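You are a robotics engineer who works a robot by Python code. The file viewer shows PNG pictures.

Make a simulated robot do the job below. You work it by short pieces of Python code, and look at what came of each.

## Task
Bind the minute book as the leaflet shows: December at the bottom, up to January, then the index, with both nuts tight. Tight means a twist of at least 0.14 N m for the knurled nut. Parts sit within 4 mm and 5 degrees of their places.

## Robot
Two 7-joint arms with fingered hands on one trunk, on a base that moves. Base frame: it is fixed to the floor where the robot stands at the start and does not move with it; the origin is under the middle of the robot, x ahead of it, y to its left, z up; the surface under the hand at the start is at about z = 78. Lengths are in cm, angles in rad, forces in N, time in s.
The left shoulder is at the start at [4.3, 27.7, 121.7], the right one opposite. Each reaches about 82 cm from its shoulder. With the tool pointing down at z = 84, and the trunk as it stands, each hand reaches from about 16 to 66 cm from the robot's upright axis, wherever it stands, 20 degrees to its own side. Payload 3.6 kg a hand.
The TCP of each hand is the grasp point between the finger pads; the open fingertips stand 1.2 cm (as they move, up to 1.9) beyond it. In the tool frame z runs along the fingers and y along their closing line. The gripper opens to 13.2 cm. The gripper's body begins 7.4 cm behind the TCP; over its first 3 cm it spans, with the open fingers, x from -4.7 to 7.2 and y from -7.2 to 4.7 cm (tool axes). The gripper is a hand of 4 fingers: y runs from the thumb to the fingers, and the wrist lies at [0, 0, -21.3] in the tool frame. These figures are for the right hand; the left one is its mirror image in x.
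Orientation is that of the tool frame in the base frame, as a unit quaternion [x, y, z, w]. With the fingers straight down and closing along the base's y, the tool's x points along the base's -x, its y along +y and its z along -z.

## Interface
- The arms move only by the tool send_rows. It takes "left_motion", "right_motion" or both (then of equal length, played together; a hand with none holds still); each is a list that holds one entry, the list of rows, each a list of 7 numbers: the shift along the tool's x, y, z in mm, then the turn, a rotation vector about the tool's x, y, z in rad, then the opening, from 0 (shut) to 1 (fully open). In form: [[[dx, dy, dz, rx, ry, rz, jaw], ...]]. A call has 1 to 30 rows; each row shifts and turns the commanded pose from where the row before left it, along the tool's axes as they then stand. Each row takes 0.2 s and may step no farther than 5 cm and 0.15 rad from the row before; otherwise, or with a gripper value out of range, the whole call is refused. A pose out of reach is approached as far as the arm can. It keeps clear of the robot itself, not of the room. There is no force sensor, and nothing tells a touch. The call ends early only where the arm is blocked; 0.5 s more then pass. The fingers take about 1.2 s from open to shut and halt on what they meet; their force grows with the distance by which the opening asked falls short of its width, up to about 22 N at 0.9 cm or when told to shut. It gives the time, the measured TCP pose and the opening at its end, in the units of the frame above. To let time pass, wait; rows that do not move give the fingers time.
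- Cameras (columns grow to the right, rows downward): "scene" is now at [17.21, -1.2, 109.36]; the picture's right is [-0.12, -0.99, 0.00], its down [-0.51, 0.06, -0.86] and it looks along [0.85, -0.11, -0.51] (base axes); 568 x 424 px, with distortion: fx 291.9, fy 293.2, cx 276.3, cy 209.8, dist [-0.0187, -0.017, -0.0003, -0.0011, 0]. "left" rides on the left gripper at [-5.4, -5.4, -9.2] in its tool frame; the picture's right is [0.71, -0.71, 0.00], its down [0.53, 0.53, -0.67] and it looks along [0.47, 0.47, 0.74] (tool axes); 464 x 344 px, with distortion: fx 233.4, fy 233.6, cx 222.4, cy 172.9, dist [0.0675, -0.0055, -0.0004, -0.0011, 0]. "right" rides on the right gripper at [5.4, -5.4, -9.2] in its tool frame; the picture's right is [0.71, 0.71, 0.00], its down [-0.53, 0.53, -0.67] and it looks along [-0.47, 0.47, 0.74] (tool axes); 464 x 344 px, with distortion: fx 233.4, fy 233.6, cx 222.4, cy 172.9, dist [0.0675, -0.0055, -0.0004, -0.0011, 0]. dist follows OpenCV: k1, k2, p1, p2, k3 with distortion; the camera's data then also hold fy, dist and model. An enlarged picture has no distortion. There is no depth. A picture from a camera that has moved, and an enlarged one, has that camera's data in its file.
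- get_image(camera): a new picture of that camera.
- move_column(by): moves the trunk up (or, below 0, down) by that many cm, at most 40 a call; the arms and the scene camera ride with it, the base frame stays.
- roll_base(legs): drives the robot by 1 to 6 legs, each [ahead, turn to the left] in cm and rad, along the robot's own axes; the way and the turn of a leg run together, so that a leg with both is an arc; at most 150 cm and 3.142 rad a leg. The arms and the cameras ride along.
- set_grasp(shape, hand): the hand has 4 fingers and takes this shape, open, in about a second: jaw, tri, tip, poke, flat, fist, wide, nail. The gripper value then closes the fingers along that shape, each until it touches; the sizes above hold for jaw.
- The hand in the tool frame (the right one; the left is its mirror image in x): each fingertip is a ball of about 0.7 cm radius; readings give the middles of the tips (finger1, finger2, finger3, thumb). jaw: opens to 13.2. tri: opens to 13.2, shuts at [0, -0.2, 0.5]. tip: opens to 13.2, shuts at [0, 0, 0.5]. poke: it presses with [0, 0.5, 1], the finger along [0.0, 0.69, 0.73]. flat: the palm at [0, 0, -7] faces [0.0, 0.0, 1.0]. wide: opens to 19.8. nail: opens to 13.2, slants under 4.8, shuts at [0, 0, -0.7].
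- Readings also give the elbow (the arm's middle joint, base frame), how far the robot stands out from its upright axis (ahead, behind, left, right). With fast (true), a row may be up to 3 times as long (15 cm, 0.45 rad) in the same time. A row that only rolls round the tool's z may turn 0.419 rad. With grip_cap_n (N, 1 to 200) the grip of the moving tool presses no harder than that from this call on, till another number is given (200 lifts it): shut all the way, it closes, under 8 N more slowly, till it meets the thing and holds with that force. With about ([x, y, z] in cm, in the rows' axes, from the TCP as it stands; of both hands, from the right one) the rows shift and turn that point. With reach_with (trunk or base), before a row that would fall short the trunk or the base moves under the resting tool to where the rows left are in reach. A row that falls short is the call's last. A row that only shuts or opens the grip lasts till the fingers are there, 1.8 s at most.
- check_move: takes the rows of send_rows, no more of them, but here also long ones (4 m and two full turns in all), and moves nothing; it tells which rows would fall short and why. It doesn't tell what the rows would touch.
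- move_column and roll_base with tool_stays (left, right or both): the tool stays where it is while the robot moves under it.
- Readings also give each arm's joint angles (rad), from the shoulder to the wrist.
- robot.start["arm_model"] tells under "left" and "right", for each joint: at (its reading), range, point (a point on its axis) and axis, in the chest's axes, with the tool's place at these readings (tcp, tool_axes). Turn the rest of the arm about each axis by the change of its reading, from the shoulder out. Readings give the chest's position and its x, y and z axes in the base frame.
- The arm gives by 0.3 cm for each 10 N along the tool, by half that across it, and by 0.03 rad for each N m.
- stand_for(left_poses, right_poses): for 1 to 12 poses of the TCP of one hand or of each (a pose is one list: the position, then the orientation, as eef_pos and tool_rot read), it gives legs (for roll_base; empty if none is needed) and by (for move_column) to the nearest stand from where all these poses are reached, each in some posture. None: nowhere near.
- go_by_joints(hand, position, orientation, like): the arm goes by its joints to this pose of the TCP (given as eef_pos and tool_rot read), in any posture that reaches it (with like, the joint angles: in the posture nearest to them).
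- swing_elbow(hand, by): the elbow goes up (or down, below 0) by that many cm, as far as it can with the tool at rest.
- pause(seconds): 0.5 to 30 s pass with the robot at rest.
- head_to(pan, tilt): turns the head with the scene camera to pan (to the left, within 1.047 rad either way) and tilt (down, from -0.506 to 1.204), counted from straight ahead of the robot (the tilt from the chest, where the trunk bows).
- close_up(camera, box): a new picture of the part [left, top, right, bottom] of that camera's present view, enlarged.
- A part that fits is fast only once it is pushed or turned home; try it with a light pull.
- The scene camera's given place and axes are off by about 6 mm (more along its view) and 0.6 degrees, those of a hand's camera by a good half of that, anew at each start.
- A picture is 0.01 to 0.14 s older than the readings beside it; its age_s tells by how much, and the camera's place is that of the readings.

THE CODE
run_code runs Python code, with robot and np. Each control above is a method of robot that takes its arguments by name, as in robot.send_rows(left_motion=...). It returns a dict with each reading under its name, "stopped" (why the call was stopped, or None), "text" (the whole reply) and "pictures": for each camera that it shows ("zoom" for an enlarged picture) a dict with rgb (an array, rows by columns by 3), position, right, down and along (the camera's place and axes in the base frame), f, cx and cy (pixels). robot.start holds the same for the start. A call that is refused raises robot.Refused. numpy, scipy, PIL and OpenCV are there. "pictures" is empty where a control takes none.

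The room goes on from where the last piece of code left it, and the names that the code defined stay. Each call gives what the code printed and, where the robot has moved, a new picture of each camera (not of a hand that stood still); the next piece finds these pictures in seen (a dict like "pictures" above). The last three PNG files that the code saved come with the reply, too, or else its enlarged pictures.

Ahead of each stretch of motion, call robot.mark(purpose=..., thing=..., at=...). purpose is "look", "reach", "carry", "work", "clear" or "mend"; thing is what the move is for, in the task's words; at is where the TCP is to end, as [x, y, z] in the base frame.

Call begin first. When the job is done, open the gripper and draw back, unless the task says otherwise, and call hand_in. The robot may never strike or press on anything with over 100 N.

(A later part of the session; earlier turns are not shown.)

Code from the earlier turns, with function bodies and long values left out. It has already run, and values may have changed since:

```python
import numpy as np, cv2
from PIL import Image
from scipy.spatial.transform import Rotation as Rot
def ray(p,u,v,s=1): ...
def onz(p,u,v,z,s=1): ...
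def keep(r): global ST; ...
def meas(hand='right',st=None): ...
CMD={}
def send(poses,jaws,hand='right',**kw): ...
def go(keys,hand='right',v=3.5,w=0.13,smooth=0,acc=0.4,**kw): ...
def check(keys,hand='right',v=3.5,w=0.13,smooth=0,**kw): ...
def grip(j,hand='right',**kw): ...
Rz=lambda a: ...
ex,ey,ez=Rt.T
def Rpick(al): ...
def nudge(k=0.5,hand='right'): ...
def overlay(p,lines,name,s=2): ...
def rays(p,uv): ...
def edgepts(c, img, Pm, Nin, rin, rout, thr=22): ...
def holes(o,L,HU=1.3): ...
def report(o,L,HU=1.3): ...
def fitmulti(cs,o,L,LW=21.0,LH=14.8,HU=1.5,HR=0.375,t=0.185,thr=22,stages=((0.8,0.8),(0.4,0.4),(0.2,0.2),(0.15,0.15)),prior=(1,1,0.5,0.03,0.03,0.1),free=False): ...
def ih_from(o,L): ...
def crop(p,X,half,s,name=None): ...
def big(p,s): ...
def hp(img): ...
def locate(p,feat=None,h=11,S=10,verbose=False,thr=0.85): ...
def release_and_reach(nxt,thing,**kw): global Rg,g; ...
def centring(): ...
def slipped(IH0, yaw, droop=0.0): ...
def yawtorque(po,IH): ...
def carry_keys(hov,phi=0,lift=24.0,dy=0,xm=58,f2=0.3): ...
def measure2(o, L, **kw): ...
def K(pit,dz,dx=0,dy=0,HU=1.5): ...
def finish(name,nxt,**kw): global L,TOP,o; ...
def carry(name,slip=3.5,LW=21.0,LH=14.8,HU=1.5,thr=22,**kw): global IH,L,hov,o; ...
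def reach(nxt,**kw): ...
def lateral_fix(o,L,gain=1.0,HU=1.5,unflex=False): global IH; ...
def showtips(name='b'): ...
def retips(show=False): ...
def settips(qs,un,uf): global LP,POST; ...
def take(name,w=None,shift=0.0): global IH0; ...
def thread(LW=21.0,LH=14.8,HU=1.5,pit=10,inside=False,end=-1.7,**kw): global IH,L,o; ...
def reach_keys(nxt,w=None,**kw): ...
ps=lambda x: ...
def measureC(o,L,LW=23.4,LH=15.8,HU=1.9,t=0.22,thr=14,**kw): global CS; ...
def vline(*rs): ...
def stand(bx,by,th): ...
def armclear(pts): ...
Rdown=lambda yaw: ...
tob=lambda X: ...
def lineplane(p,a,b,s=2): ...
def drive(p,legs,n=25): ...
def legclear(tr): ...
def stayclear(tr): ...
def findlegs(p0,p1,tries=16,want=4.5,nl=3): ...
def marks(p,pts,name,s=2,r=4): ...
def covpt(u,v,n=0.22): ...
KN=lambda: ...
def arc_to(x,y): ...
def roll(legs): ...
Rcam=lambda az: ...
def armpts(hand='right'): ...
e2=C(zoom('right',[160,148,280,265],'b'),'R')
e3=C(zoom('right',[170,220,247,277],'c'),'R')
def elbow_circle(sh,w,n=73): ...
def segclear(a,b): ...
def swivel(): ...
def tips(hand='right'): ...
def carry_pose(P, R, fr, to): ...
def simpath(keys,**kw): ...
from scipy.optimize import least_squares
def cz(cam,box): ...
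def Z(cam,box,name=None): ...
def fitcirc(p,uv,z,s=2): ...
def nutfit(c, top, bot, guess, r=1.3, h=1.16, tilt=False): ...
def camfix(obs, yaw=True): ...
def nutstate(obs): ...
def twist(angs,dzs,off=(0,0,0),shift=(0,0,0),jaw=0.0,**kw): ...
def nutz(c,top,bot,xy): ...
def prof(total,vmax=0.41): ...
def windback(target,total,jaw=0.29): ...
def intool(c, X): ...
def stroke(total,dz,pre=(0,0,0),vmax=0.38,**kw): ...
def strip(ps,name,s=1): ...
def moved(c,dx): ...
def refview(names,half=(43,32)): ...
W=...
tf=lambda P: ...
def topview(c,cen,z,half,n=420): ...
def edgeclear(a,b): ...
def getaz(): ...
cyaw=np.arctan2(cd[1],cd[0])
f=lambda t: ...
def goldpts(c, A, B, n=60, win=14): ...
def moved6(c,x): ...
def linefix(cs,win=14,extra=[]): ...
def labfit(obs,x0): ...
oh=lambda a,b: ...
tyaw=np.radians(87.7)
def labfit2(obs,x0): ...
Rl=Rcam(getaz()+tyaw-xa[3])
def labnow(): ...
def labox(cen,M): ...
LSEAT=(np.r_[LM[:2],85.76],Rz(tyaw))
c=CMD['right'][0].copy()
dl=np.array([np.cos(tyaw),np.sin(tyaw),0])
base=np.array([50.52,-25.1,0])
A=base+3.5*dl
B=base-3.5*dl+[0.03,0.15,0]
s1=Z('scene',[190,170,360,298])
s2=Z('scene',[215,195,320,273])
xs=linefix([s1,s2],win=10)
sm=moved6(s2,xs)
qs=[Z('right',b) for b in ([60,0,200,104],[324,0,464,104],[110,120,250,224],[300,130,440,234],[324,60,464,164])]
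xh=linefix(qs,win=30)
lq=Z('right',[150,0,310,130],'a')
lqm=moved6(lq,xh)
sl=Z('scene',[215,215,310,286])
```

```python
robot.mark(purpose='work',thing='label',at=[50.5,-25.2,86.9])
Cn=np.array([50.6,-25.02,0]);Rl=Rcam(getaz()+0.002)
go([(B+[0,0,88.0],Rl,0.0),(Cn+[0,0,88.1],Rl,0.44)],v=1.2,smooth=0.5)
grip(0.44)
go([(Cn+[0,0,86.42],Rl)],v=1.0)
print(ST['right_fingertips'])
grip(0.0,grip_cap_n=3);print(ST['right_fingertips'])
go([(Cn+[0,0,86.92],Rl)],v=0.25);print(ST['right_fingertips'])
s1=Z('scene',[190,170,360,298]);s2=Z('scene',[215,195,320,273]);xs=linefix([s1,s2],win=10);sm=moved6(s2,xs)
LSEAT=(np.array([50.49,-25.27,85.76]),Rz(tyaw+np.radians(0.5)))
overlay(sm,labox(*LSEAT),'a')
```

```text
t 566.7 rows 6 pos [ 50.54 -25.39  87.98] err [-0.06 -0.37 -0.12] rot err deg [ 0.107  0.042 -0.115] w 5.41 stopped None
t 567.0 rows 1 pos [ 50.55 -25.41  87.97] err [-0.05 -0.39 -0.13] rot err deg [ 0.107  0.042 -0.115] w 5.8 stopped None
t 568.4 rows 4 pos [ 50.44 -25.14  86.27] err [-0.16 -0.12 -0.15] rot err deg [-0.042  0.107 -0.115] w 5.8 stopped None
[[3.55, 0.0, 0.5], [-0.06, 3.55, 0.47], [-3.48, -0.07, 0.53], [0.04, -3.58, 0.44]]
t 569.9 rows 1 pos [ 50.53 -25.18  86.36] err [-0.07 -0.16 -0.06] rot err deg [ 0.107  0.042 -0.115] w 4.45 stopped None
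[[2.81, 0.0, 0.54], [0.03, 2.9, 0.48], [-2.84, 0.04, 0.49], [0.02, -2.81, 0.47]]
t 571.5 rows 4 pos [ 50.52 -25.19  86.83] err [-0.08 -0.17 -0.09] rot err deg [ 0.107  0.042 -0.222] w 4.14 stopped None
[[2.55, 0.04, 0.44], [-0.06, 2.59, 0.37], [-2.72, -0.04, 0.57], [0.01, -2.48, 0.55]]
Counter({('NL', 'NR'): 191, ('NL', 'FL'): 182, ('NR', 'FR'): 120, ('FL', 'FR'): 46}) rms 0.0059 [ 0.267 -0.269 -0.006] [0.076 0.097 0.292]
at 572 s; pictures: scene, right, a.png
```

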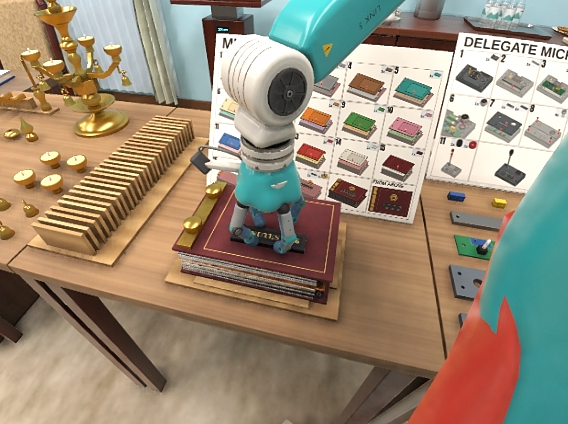

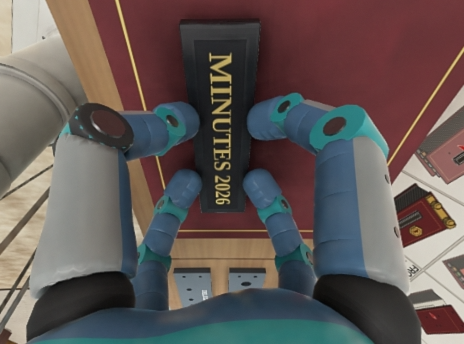

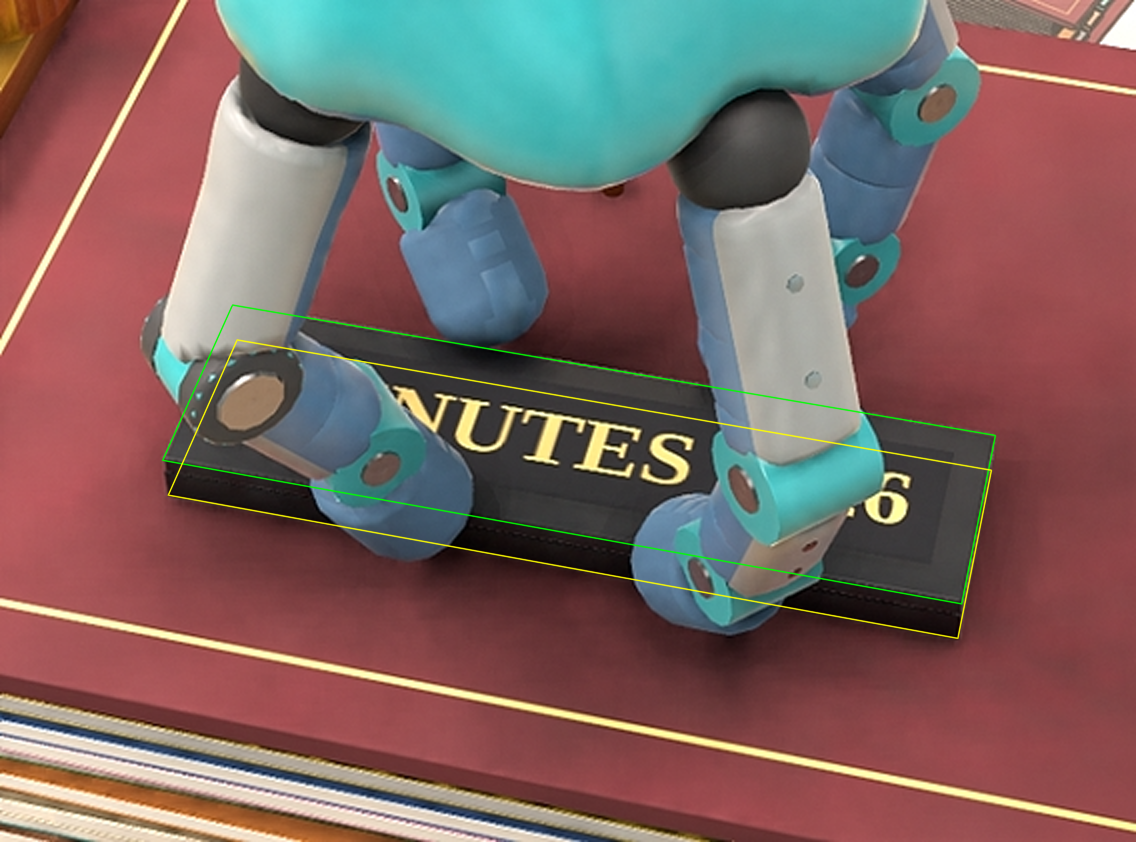

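```python
robot.mark(purpose='clear',thing='label',at=[50.6,-25.0,93.5])
go([(Cn+[0,0,87.3],Rl,0.44),(Cn+[0,0,93.5],Rl,0.47)],v=2.2,smooth=0.3,grip_cap_n=12)
sl=Z('scene',[150,160,360,316],'a')
here=tuple(ST['robot x, y, heading']);LGB=[[9.5,0.0],[5.5,0.33]];tr=drive(here,LGB);print(tr[-1],legclear(tr),stayclear(tr))
EMB=np.array([90.45,-40.87,78.9])
robot.mark(purpose='reach',thing='emblem',at=[90.45,-40.9,79.3])
r=roll(LGB);print(ST['right_elbow'],ST['right_joint angles'],swivel())
az0=getaz();az1=np.radians(47.2);f=lambda t:Rcam(az0+t*(az1-az0));print(az0,az1)
keys=[([62,-10,107],f(0.3),0.48),([78,-28,112],f(0.65),0.48),([91.5,-40.5,110],f(0.95),0.48),([90.8,-40.87,99],f(1),0.48),([90.6,-40.87,90],f(1),0.48)]
check(keys,smooth=4,v=4);simpath(keys,smooth=4,v=4)
```

```text
t 573.0 rows 5 pos [ 50.49 -25.37  93.36] err [-0.11 -0.35 -0.14] rot err deg [ 0.107  0.042 -0.115] w 6.17 stopped None
[ 18.956 -26.33    1.291] 5.532653262033961 3.3394011866935216
None [19.82, -26.97, 1.279] [52.96, -1.4, 93.49]
[74.25, -15.49, 128.34] [1.211, 1.073, -1.672, 2.135, -1.934, 1.119, 0.033] 73.05977909323083
1.8532078559116085 0.8237954069413236
22 every row is in reach
right fingertips at the last pose, as now bent (base frame): [[94.5, -40.6, 89.5], [90.9, -44.5, 89.5], [87.1, -40.9, 89.5], [90.6, -37.1, 89.5]]
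[53.7 -2.1 94.6] [ 1.2   1.12 -1.65  2.17 -1.93  1.14  0.05] 0.0 [ 75. -17. 129.] 24.4
[57.2 -5.4 99.8] [ 1.23  1.35 -1.59  2.33 -1.83  1.17  0.06] 0.0 [ 78. -22. 133.] 26.8
[ 61.1  -9.2 105.4] [ 1.27  1.63 -1.51  2.44 -1.66  1.21  0.  ] 0.0 [ 78. -30. 137.] 29.9
[ 66.  -14.5 108.2] [ 1.22  1.95 -1.47  2.49 -1.54  1.18 -0.17] 0.0 [ 76. -39. 140.] 29.7
[ 71.1 -20.2 109.8] [ 1.14  2.24 -1.48  2.45 -1.43  1.11 -0.41] 0.0 [ 72. -46. 143.] 28.7
[ 76.2 -25.9 111.4] [ 1.07  2.44 -1.52  2.33 -1.3   1.07 -0.68] 0.0 [ 67. -50. 146.] 28.7
[ 81.7 -31.4 111.5] [ 1.01  2.51 -1.62  2.13 -1.2   1.02 -0.89] 0.0 [ 66. -51. 147.] 28.3
[ 87.4 -36.7 110.6] [ 0.98  2.47 -1.74  1.88 -1.07  0.99 -1.07] 0.0 [ 67. -50. 147.] 28.2
[ 91.3 -40.6 106.4] [ 0.97  2.35 -1.92  1.66 -0.94  0.87 -1.19] 0.0 [ 69. -49. 145.] 25.6
[ 90.8 -40.8  98.6] [ 0.94  2.16 -2.13  1.62 -0.8   0.62 -1.24] 0.0 [ 73. -46. 142.] 18.5
[ 90.6 -40.9  91.6] [ 0.87  1.93 -2.28  1.52 -0.41  0.42 -1.51] 0.0 [ 76. -41. 138.] 13.1
[ 90.6 -40.9  90. ] [ 0.72  1.88 -2.18  1.5  -0.3   0.39 -1.59] 0.0 [ 77. -40. 137.] 12.1
at 576 s; pictures: scene, right, left, a.png
```

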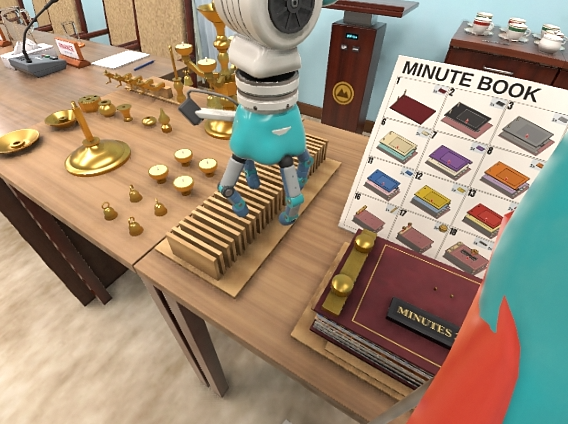

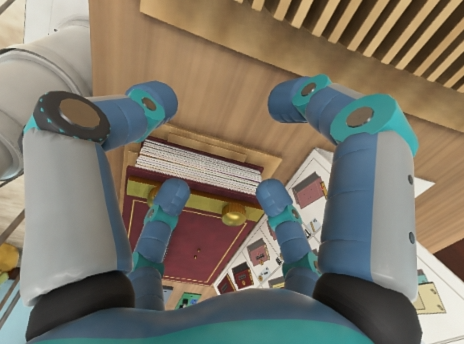

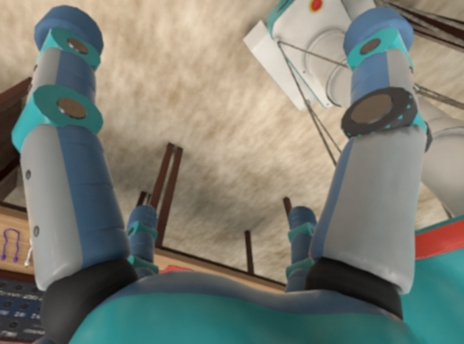

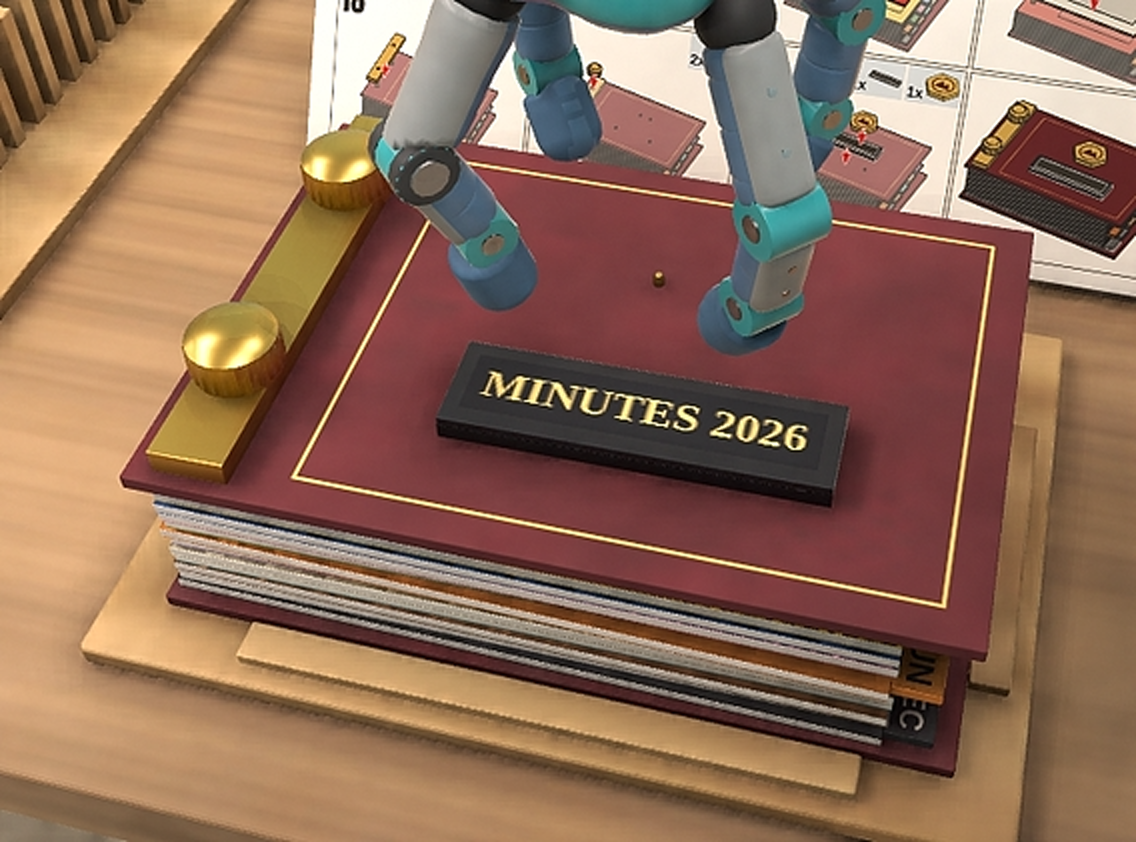

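```python
print('strut',onz(e3,41,365,78.3,2),onz(e2,186,606,78.3,2),'plate edge',onz(e3,153,601,78.3,2))
keys=[([68,-4,107],f(0.3),0.48),([83,-20,111],f(0.65),0.48),([92,-39,109],f(0.95),0.48),([91,-40.87,99],f(1),0.48),([90.6,-40.87,90],f(1),0.48)]
check(keys,smooth=4,v=4)
go(keys,smooth=4,v=4,w=0.145)
print(ST['right_elbow'],ST['right_joint angles'],'swivel',swivel(),'clear',armclear(armpts()))
h1=Z('right',[130,0,316,140],'a');Z('right',[0,0,464,344],'b');
```

```text
strut [ 83.515 -42.083  78.3  ] [ 83.53  -42.064  78.3  ] plate edge [ 84.075 -50.451  78.3  ]
22 every row is in reach
right fingertips at the last pose, as now bent (base frame): [[94.5, -40.6, 89.4], [90.9, -44.5, 89.5], [87.1, -40.9, 89.5], [90.6, -37.1, 89.5]]
t 581.1 rows 22 pos [ 91.22 -40.77  89.91] err [ 0.62  0.1  -0.09] rot err deg [-0.002  0.115  0.092] w 6.36 stopped None
[77.34, -39.23, 136.7] [1.033, 1.85, -2.515, 1.459, -0.199, 0.412, -1.676] swivel 4.855162399658939 clear 12.62709410585356
at 581 s; pictures: scene, right, a.png, b.png
```

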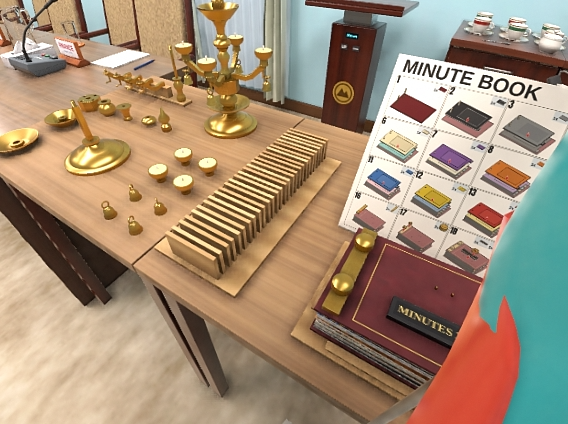

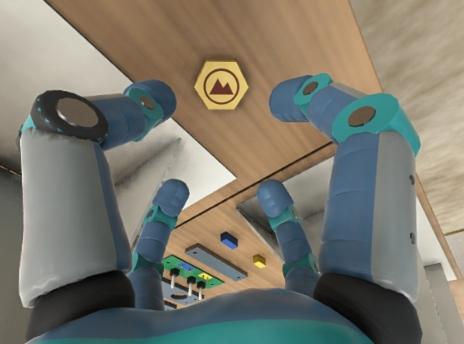

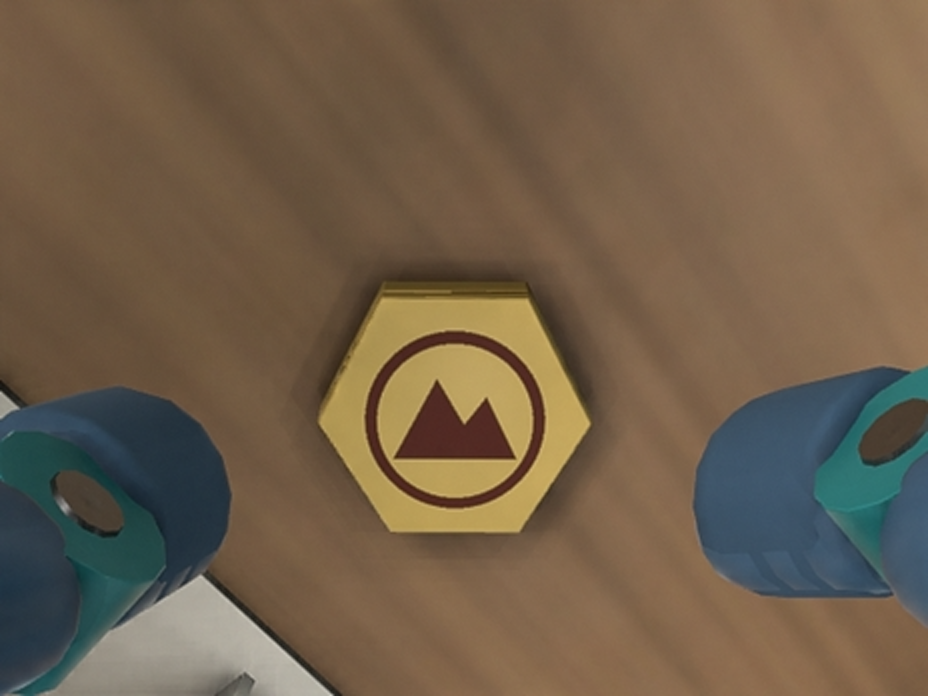

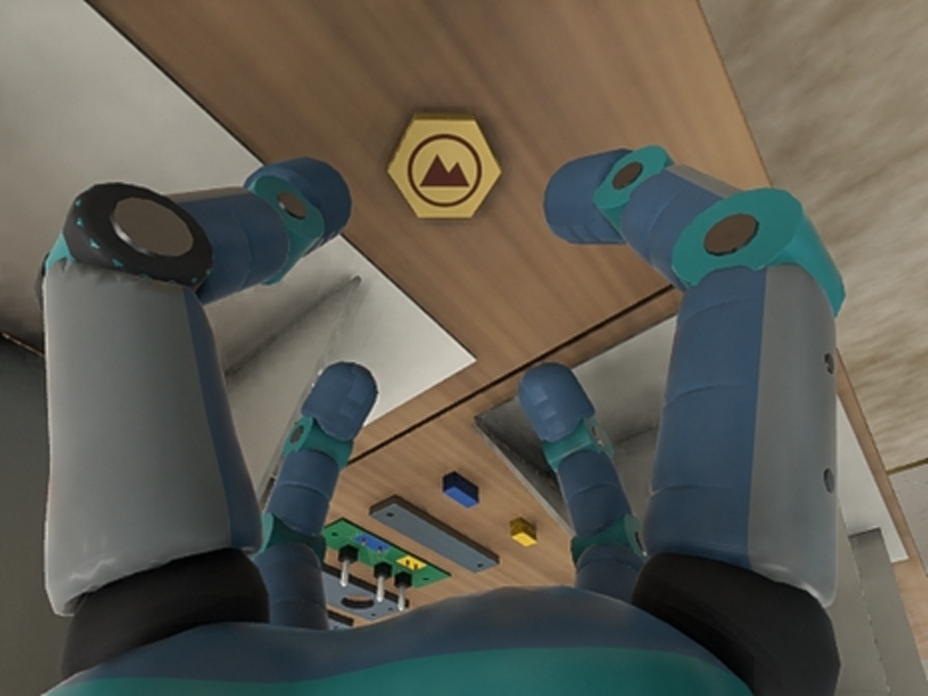

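```python
hw=Z('right',[0,0,464,344])
for uv in [(358,278),(320,372),(290,430),(262,500)]:
    o,d=ray(hw,*uv,2);t=((np.array([83.5,-42.07,78.3])-o)@ey)/(d@ey);print('fin',o+t*d)
p,R=meas()
V=[(318,422),(381,297),(529,297),(591,422),(519,533),(390,532)]
P6=np.array([onz(h1,*uv,78.85,2) for uv in V]);ec=P6.mean(0);print(ec,np.linalg.norm(P6-ec,axis=1))
def hexyaw(P6):
    ec=P6.mean(0);a=np.arctan2(*(P6-ec)[:,[1,0]].T)+np.radians([-90,-30,30,90,150,210]);return np.angle(np.exp(1j*a).mean())
eyaw=hexyaw(P6);print(np.degrees(eyaw),p+R@(intool(h1,ec)+[-0.02,0.1,0]))
Re=Rcam(eyaw);nudge(0.6)
go([([ec[0]+0.15,ec[1],82.0],Re,0.46)],v=2.6)
print(ST['right_elbow'],ST['right_joint angles'],'swivel',swivel(),'clear',armclear(armpts()))
h1=Z('right',[130,50,316,190],'a')
```

```text
fin [ 83.892 -42.09   79.424]
fin [ 82.766 -42.033  85.105]
fin [ 81.758 -41.983  87.546]
fin [ 81.288 -41.959  90.294]
[ 90.321 -41.31   78.85 ] [2.387 2.393 2.404 2.382 2.41  2.4  ]
46.991890267939645 [ 90.501 -41.283  78.728]
t 582.6 rows 5 pos [ 90.06 -41.14  82.05] err [-0.411  0.17   0.05 ] rot err deg [-0.119  0.227  0.3  ] w 6.11 stopped None
[78.28, -37.77, 129.58] [0.461, 1.613, -2.058, 1.3, 0.147, 0.344, -1.93] swivel -3.2882863744812765 clear 8.42014247712875
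at 583 s; pictures: scene, right, a.png
```

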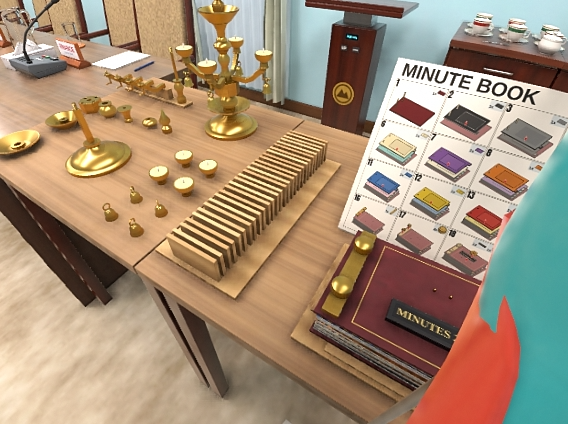

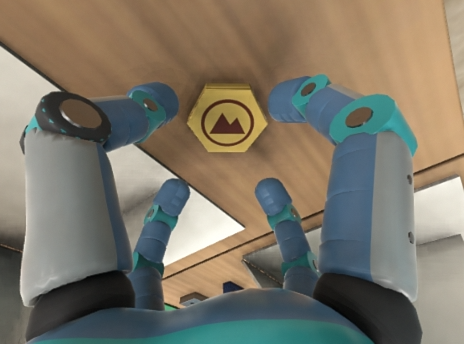

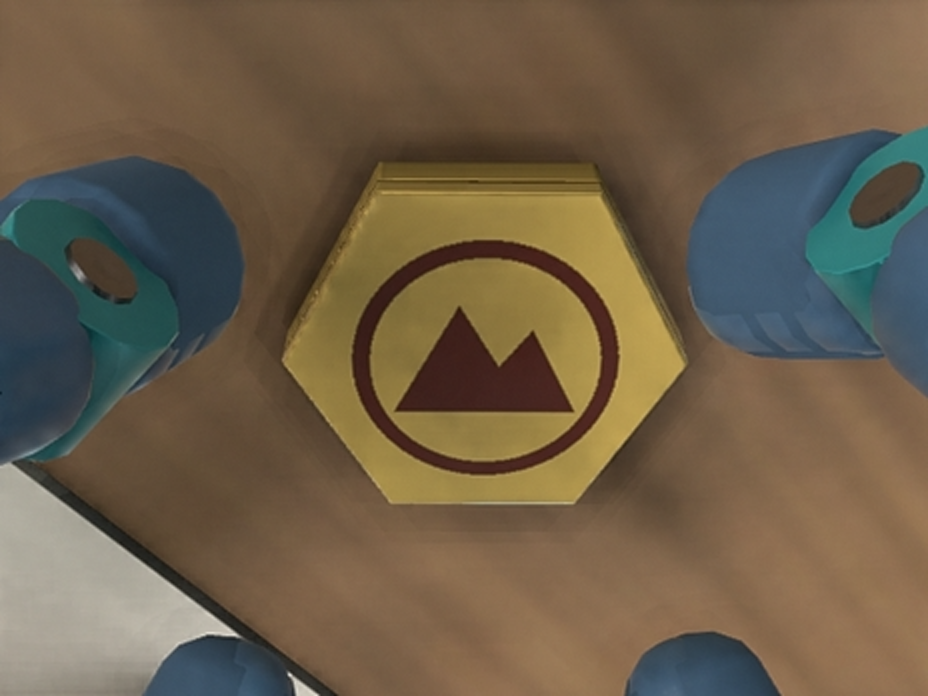

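```python
p,R=meas()
V=[(283,362),(374,192),(604,191),(687,362),(574,503),(390,503)]
for z in [78.7,78.8,78.9]:
    P6=np.array([onz(h1,*uv,z,2) for uv in V]);print(z,P6.mean(0),np.linalg.norm(P6-P6.mean(0),axis=1).mean())
P6=np.array([onz(h1,*uv,78.82,2) for uv in V]);ec=P6.mean(0);eyaw=hexyaw(P6);t=intool(h1,ec)+[-0.02,0.1,0];E=p+R@t;print(np.degrees(eyaw),E,t)
Re=Rcam(eyaw);nudge(0.6)
go([([E[0],E[1],80.8],Re,0.42),([E[0],E[1],79.32],Re,0.41)],v=1.0,smooth=0.4)
print(tips(),armclear(armpts()))
h1=Z('right',[130,80,316,220],'a')
```

```text
78.7 [ 90.249 -41.367  78.7  ] 2.4302303752498826
78.8 [ 90.287 -41.322  78.8  ] 2.4107402660933572
78.9 [ 90.325 -41.278  78.9  ] 2.391250156936832
47.11177573939996 [ 90.327 -41.181  78.816] [0.278 0.045 3.233]
t 583.9 rows 5 pos [ 90.36 -41.02  79.22] err [ 0.033  0.161 -0.1  ] rot err deg [ 0.117 -0.112 -0.393] w 5.57 stopped None
[[ 93.71  -40.939  78.757]
 [ 90.414 -44.449  78.683]
 [ 86.972 -41.121  78.763]
 [ 90.268 -37.6    78.757]] 7.359944017832657
at 584 s; pictures: scene, right, a.png
```

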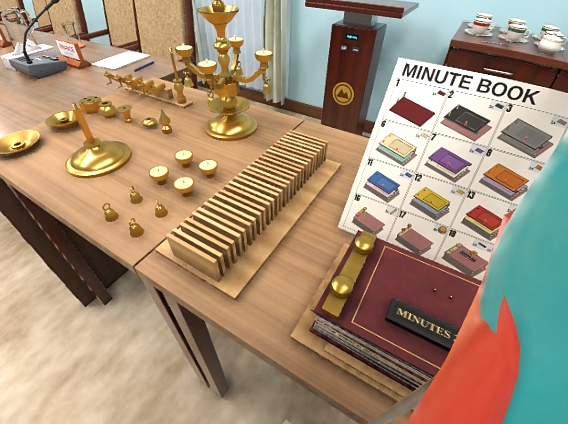

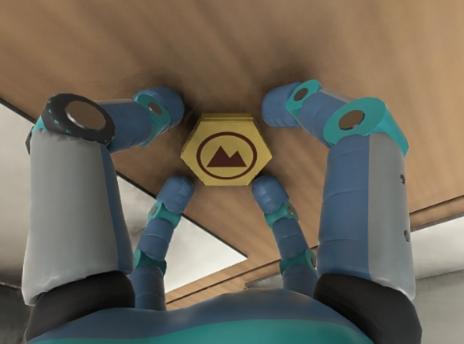

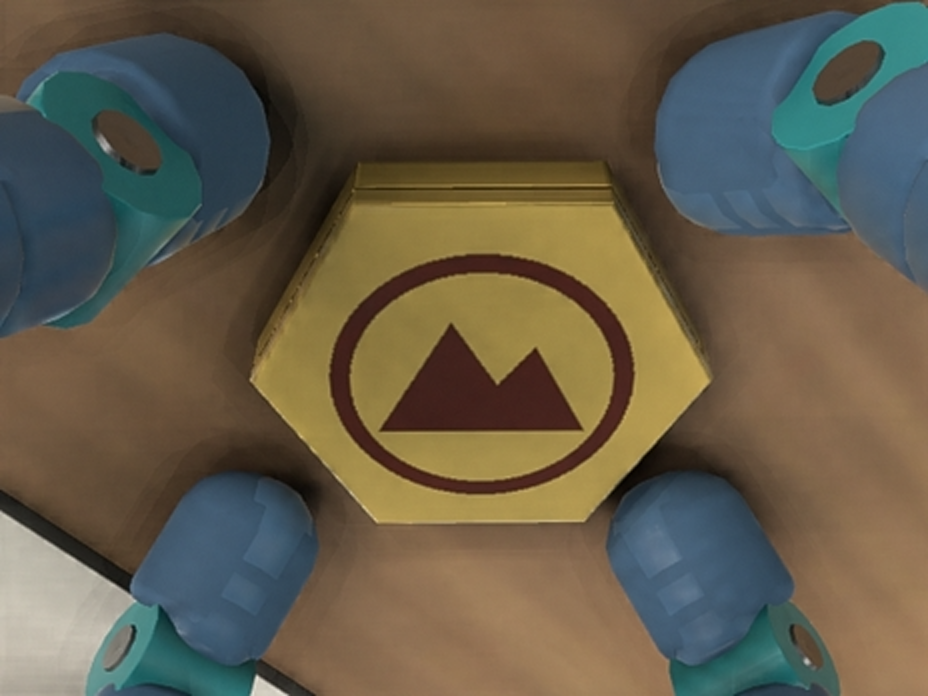

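```python
p,R=meas()
V=[(250,380),(349,203),(616,203),(712,379),(586,522),(378,523)]
def hexfit(c,V,z0):
    s=least_squares(lambda z:[np.linalg.norm((lambda P:P-P.mean(0))(np.array([onz(c,*uv,z[0],2) for uv in V])),axis=1).mean()-2.4],[z0])
    P6=np.array([onz(c,*uv,s.x[0],2) for uv in V]);return P6.mean(0),hexyaw(P6),np.linalg.norm(P6-P6.mean(0),axis=1)
ec,eyaw,rr=hexfit(h1,V,78.8);t=intool(h1,ec)+[-0.02,0.1,0];d=R@t;print(ec,np.degrees(eyaw),rr,t,d);d[2]=0.03
c=CMD['right'][0].copy()
send([(c+d,Re),(c+d,Re)],[0.41,0.0],grip_cap_n=12);print(ST['right_fingertips'])
robot.mark(purpose='carry',thing='emblem',at=[56.23,-25.49,86.3])
go([(c+d+[0.6,0,4.0],Re)],v=1.6);print(ST['right_fingertips'])
h1=Z('right',[130,80,316,220],'a')
```

```text
[ 90.293 -41.344  78.896] 46.93222095127414 [2.405 2.415 2.391 2.39  2.41  2.389] [-0.006  0.225  0.458] [ 0.002 -0.224 -0.458]
t 585.6 rows 2 pos [ 90.46 -41.37  79.5 ] err [0.131 0.035 0.15 ] rot err deg [ 0.006 -0.344 -0.393] w 4.04 stopped None
[[2.31, 0.0, 0.44], [0.01, 2.35, 0.45], [-2.45, -0.05, 0.43], [-0.04, -2.22, 0.33]]
t 587.2 rows 5 pos [ 90.91 -41.27  83.42] err [-0.019  0.135  0.07 ] rot err deg [ 0.119 -0.227 -0.278] w 3.94 stopped None
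[[2.15, -0.01, 0.43], [0.0, 2.19, 0.36], [-2.45, -0.05, 0.43], [-0.05, -2.31, 0.28]]
at 587 s; pictures: scene, right, a.png
```

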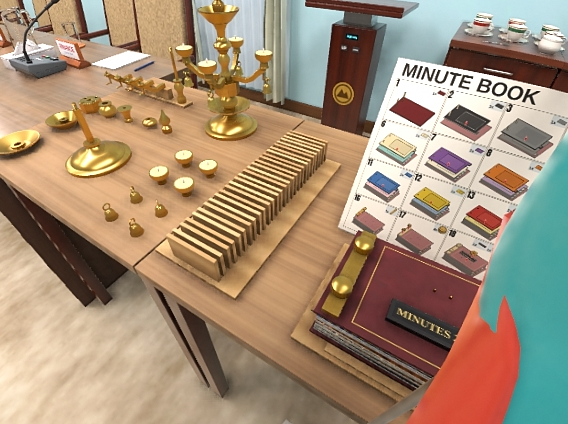

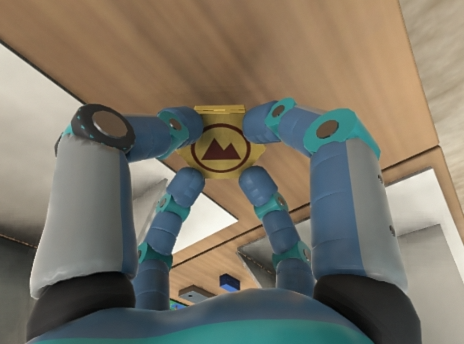

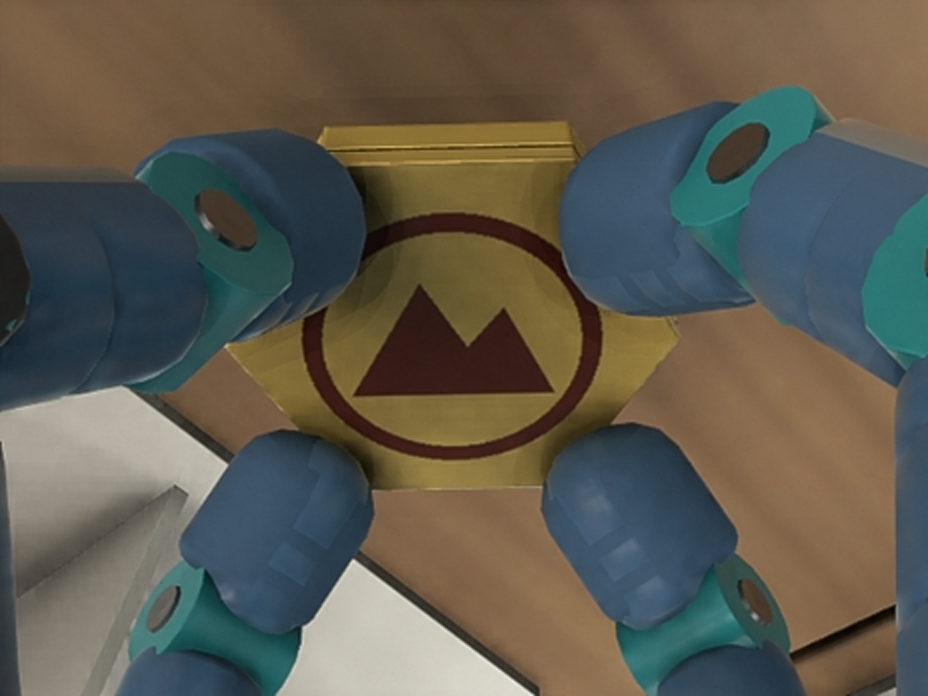

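```python
# logo and outline in the emblem's own frame, from the picture on the table
hT=h1
prev=dict(V=[(250,380),(349,203),(616,203),(712,379),(586,522),(378,523)],logo=[(379,431),(451,322),(497,386),(536,347),(583,430)])
print(ec,eyaw)
def logo_model(c,uvs,cen,yaw): return np.array([Rz(-yaw)@(onz(c,*uv,cen[2],2)-cen) for uv in uvs])
try: hP
except NameError: pass
# the earlier picture is gone; rebuild its camera from the rigid mount: same pixels in the present camera give the same relative pose
ec2,ey2,_=hexfit(h1,prev['V'],83.0);LOGO=logo_model(h1,prev['logo'],ec2,ey2);print(LOGO)
HEXV=np.array([[2.4*np.cos(a),2.4*np.sin(a),0] for a in np.radians([90,30,-30,-90,-150,150])])
def embfit(obs,x0,tw=0.3):
    def res(x):
        M=Rot.from_rotvec([x[4],x[5],0]).as_matrix()@Rz(x[3]);o=[]
        for c,u,v,X in obs:
            o0,d=ray(c,u,v,2);o+=list(np.cross(x[:3]+M@X-o0,d))
        return o+[x[4]*tw,x[5]*tw]
    s=least_squares(res,x0);print(s.x[:3],np.degrees(s.x[3:]),'res',np.abs(s.fun).max().round(3));return s.x
ob=[(h1,*uv,X) for uv,X in zip([(355,396),(419,285),(468,347),(503,307),(555,391)],LOGO)]+[(h1,226,345,HEXV[0]),(h1,679,338,HEXV[3])]
xe=embfit(ob,np.r_[meas()[0],eyaw,0,0]);print(intool(h1,xe[:3])+[-0.02,0.1,0],intool(h1,ec2)+[-0.02,0.1,0])
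for uv in [(324,125),(568,121)]:print(onz(h1,*uv,xe[2]-0.8,2)-xe[:3])
```

```text
[ 90.293 -41.344  78.896] 0.819121780873199
[[-0.678  1.104  0.   ]
 [ 0.738  0.314  0.   ]
 [-0.075 -0.158  0.   ]
 [ 0.423 -0.545  0.   ]
 [-0.685 -1.094  0.   ]]
[ 90.799 -41.282  82.521] [48.374 -0.842 -0.325] res 0.016
[-0.117 -0.101  0.92 ] [-0.006  0.225  0.458]
[ 0.504  2.374 -0.8  ]
[ 2.288  0.74  -0.8  ]
at 587 s; pictures: none, as the robot has not moved
```

```python
robot.mark(purpose='mend',thing='emblem',at=[90.95,-41.4,79.15])
c=CMD['right'][0].copy()
go([(np.r_[c[:2],80.3],Re),(np.r_[c[:2],79.68],Re)],v=1.3,smooth=0.3)
print(ST['right_fingertips'])
grip(0.41)
s=Re@np.array([-0.117,-0.1,0]);Re=Rcam(xe[3])
go([(np.r_[c[:2]+s[:2],79.12],Re)],v=0.35)
print(ST['right_fingertips'],tips()[:,2],armclear(armpts()))
h1=Z('right',[130,80,316,220],'a')
```

```text
t 588.4 rows 5 pos [ 90.98 -41.45  79.8 ] err [ 0.051 -0.045  0.12 ] rot err deg [ 0.119 -0.227 -0.278] w 3.94 stopped None
[[2.15, -0.01, 0.43], [0.0, 2.19, 0.36], [-2.45, -0.05, 0.43], [-0.05, -2.31, 0.28]]
t 589.6 rows 1 pos [ 91.04 -41.51  79.79] err [ 0.111 -0.105  0.11 ] rot err deg [ 0.119 -0.227 -0.278] w 5.51 stopped None
t 590.9 rows 4 pos [ 90.99 -41.32  79.32] err [ 0.182 -0.011  0.2  ] rot err deg [-0.222 -0.236 -0.395] w 5.46 stopped None
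[[3.4, -0.01, 0.5], [-0.01, 3.35, 0.47], [-3.46, 0.03, 0.55], [0.02, -3.31, 0.49]] [78.833 78.864 78.757 78.817] 7.410194606330738
at 591 s; pictures: scene, right, a.png
```

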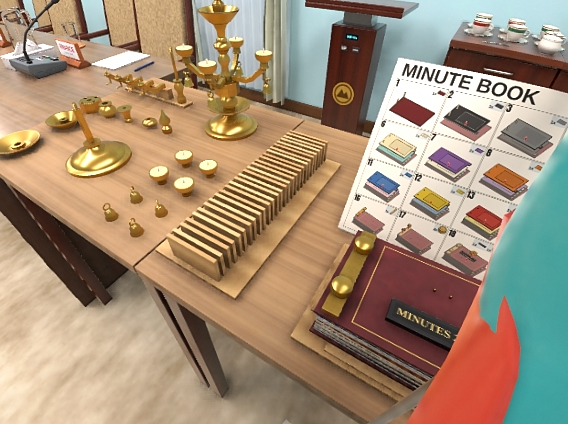

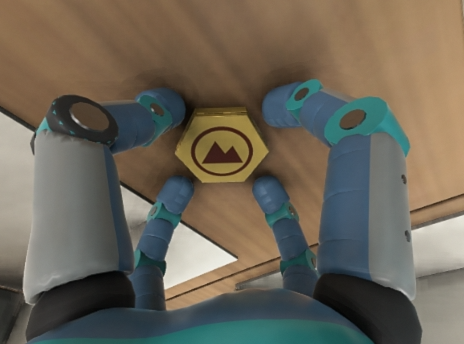

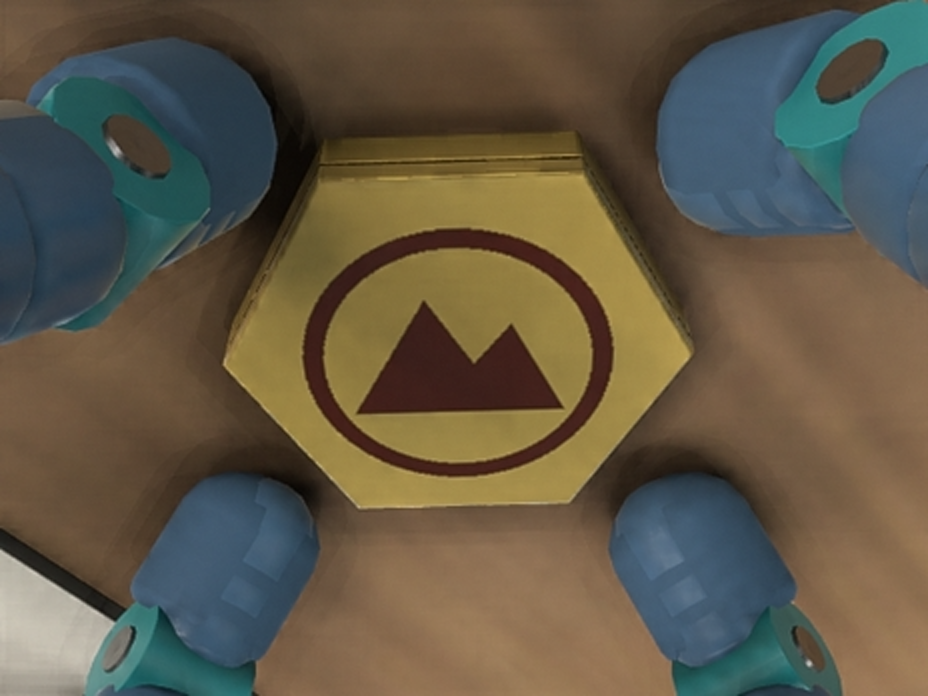

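```python
p,R=meas()
V=[(223,361),(318,180),(587,173),(693,351),(570,502),(360,508)]
ec,eyaw,rr=hexfit(h1,V,78.8);t=intool(h1,ec)+[-0.02,0.1,0];print(ec,np.degrees(eyaw),np.degrees(getaz()),rr,t,R@t)
for uv in [(324,140),(577,131)]:
    for h in (0.6,0.7,0.8):print(h,np.linalg.norm((onz(h1,*uv,ec[2]-h,2)-ec)[:2]))
```

```text
[ 90.834 -41.351  78.882] 49.42431213081735 47.97868565044089 [2.412 2.392 2.388 2.39  2.408 2.409] [ 0.021 -0.141  0.467] [ 0.015  0.14  -0.467]
0.6 2.4626554581446922
0.7 2.425998321108245
0.8 2.3898874561799888
0.6 2.464136897758782
0.7 2.4255368867396303
0.8 2.387383398873137
at 591 s; pictures: none, as the robot has not moved
```

```python
c=CMD['right'][0].copy();Re=Rz(np.radians(1.2))@Re;c1=c+[0.0,0.1,-0.08]
send([(c1,Re),(c1,Re)],[0.41,0.0],grip_cap_n=7);print(ST['right_fingertips'])
h2=Z('right',[130,80,316,220],'a')
robot.mark(purpose='carry',thing='emblem',at=[56.23,-25.49,86.3])
go([(c1+[0.2,0,2.0],Re)],v=0.8);print(ST['right_fingertips'])
h1=Z('right',[130,80,316,220],'b')
```

```text
t 591.8 rows 2 pos [ 90.94 -41.32  79.23] err [ 0.132 -0.111  0.19 ] rot err deg [-0.005  0.115 -0.103] w 4.15 stopped None
[[3.04, -0.03, 0.51], [-0.08, 2.89, 0.5], [-2.83, 0.0, 0.48], [-0.03, -2.76, 0.51]]
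t 593.3 rows 5 pos [ 91.04 -41.45  81.05] err [ 0.032 -0.241  0.01 ] rot err deg [ 0.11   0.119 -0.217] w 4.04 stopped None
[[2.7, 0.0, 0.48], [0.06, 2.62, 0.51], [-2.5, 0.07, 0.53], [0.01, -2.42, 0.46]]
at 593 s; pictures: scene, right, a.png, b.png
```

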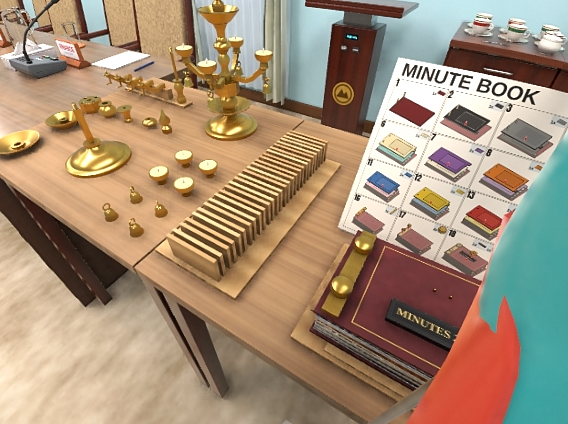

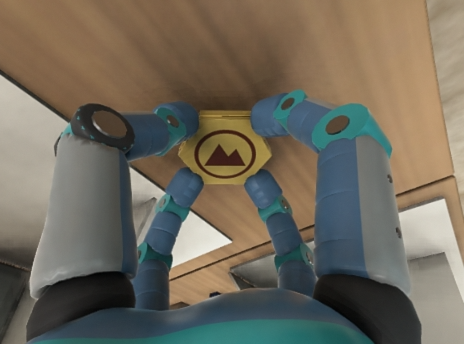

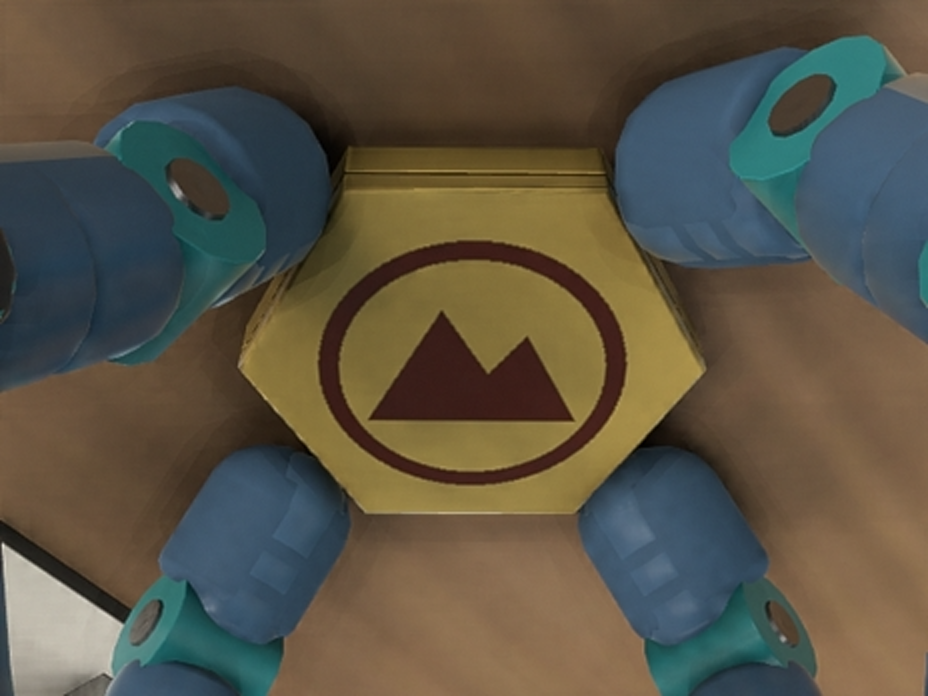

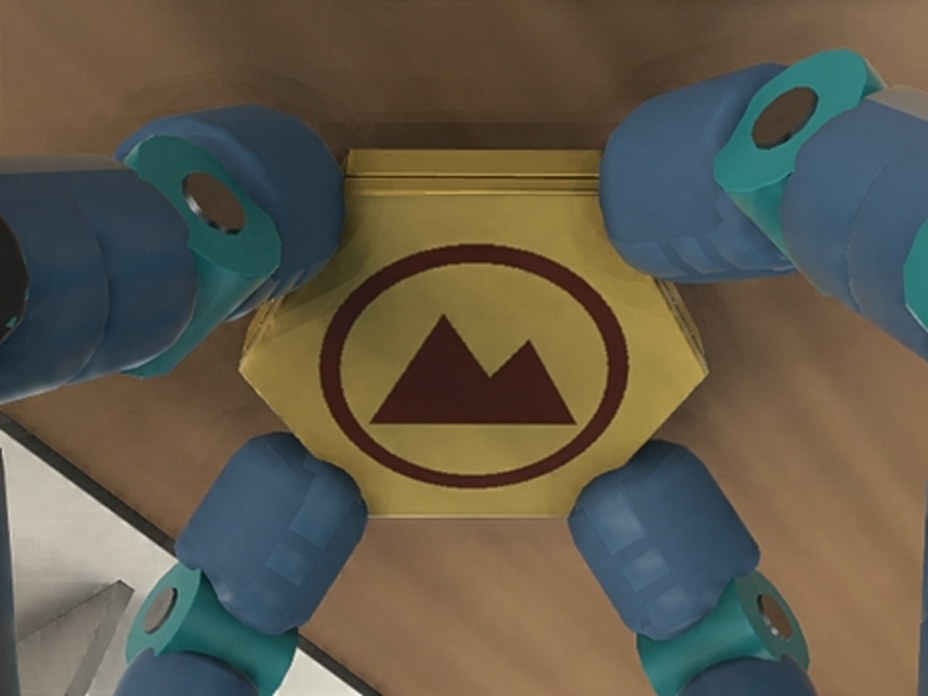

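```python
here=tuple(ST['robot x, y, heading'])
LGP=[[-5.5,-0.32],[-10.0,0.0]];tr=drive(here,LGP);endst=tr[-1]+[0.2,0.4,0];print(tr[-1],legclear(tr),stayclear(tr))
EM=(W['E1']+W['E2'])/2;etyaw=cyaw-np.pi/2;print(EM,np.degrees(etyaw))
Ph,Rh=carry_pose([EM[0],EM[1],91.5],Rcam(etyaw),here,endst);print(Ph)
az0=getaz();az1=etyaw+here[2]-endst[2];f=lambda t:Rcam(az0+t*(az1-az0))
keys=[([92,-41,108.5],f(0.2)),([83,-22,111.5],f(0.55)),([69,-6,105],f(0.8)),(Ph,Rh)]
check(keys,smooth=4,v=3.6)
go(keys,smooth=4,v=3.6)
print(ST['right_elbow'],ST['right_joint angles'],ST['right_fingertips'],armclear(armpts()))
assert ST['right_elbow'][2]>112
r=roll(LGP)
h1=Z('right',[130,80,316,220],'a');s2=Z('scene',[225,150,330,228],'b')
```

```text
[ 11.686 -40.093   0.959] 4.857750647287396 2.4293844311236725
[ 56.231 -25.487  85.4  ] -2.394246328768988
[57.445  0.454 91.5  ]
27 every row is in reach
right fingertips at the last pose, as now bent (base frame): [[60.0, -0.8, 91.0], [56.3, -1.9, 90.9], [55.4, 1.7, 90.9], [58.8, 2.7, 91.0]]
t 599.3 rows 27 pos [57.61  0.55 91.33] err [ 0.165  0.096 -0.17 ] rot err deg [ 0.107 -0.501  0.098] w 4.02 stopped None
[74.77, -22.53, 117.42] [0.67, 1.018, -1.005, 1.986, -2.056, 1.461, 1.246] [[2.7, 0.0, 0.48], [0.06, 2.62, 0.51], [-2.5, 0.07, 0.53], [0.01, -2.42, 0.46]] 14.715137912347354
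None [10.4, -39.71, 0.949] [55.44, -25.73, 91.35]
at 602 s; pictures: scene, right, left, a.png, b.png
```

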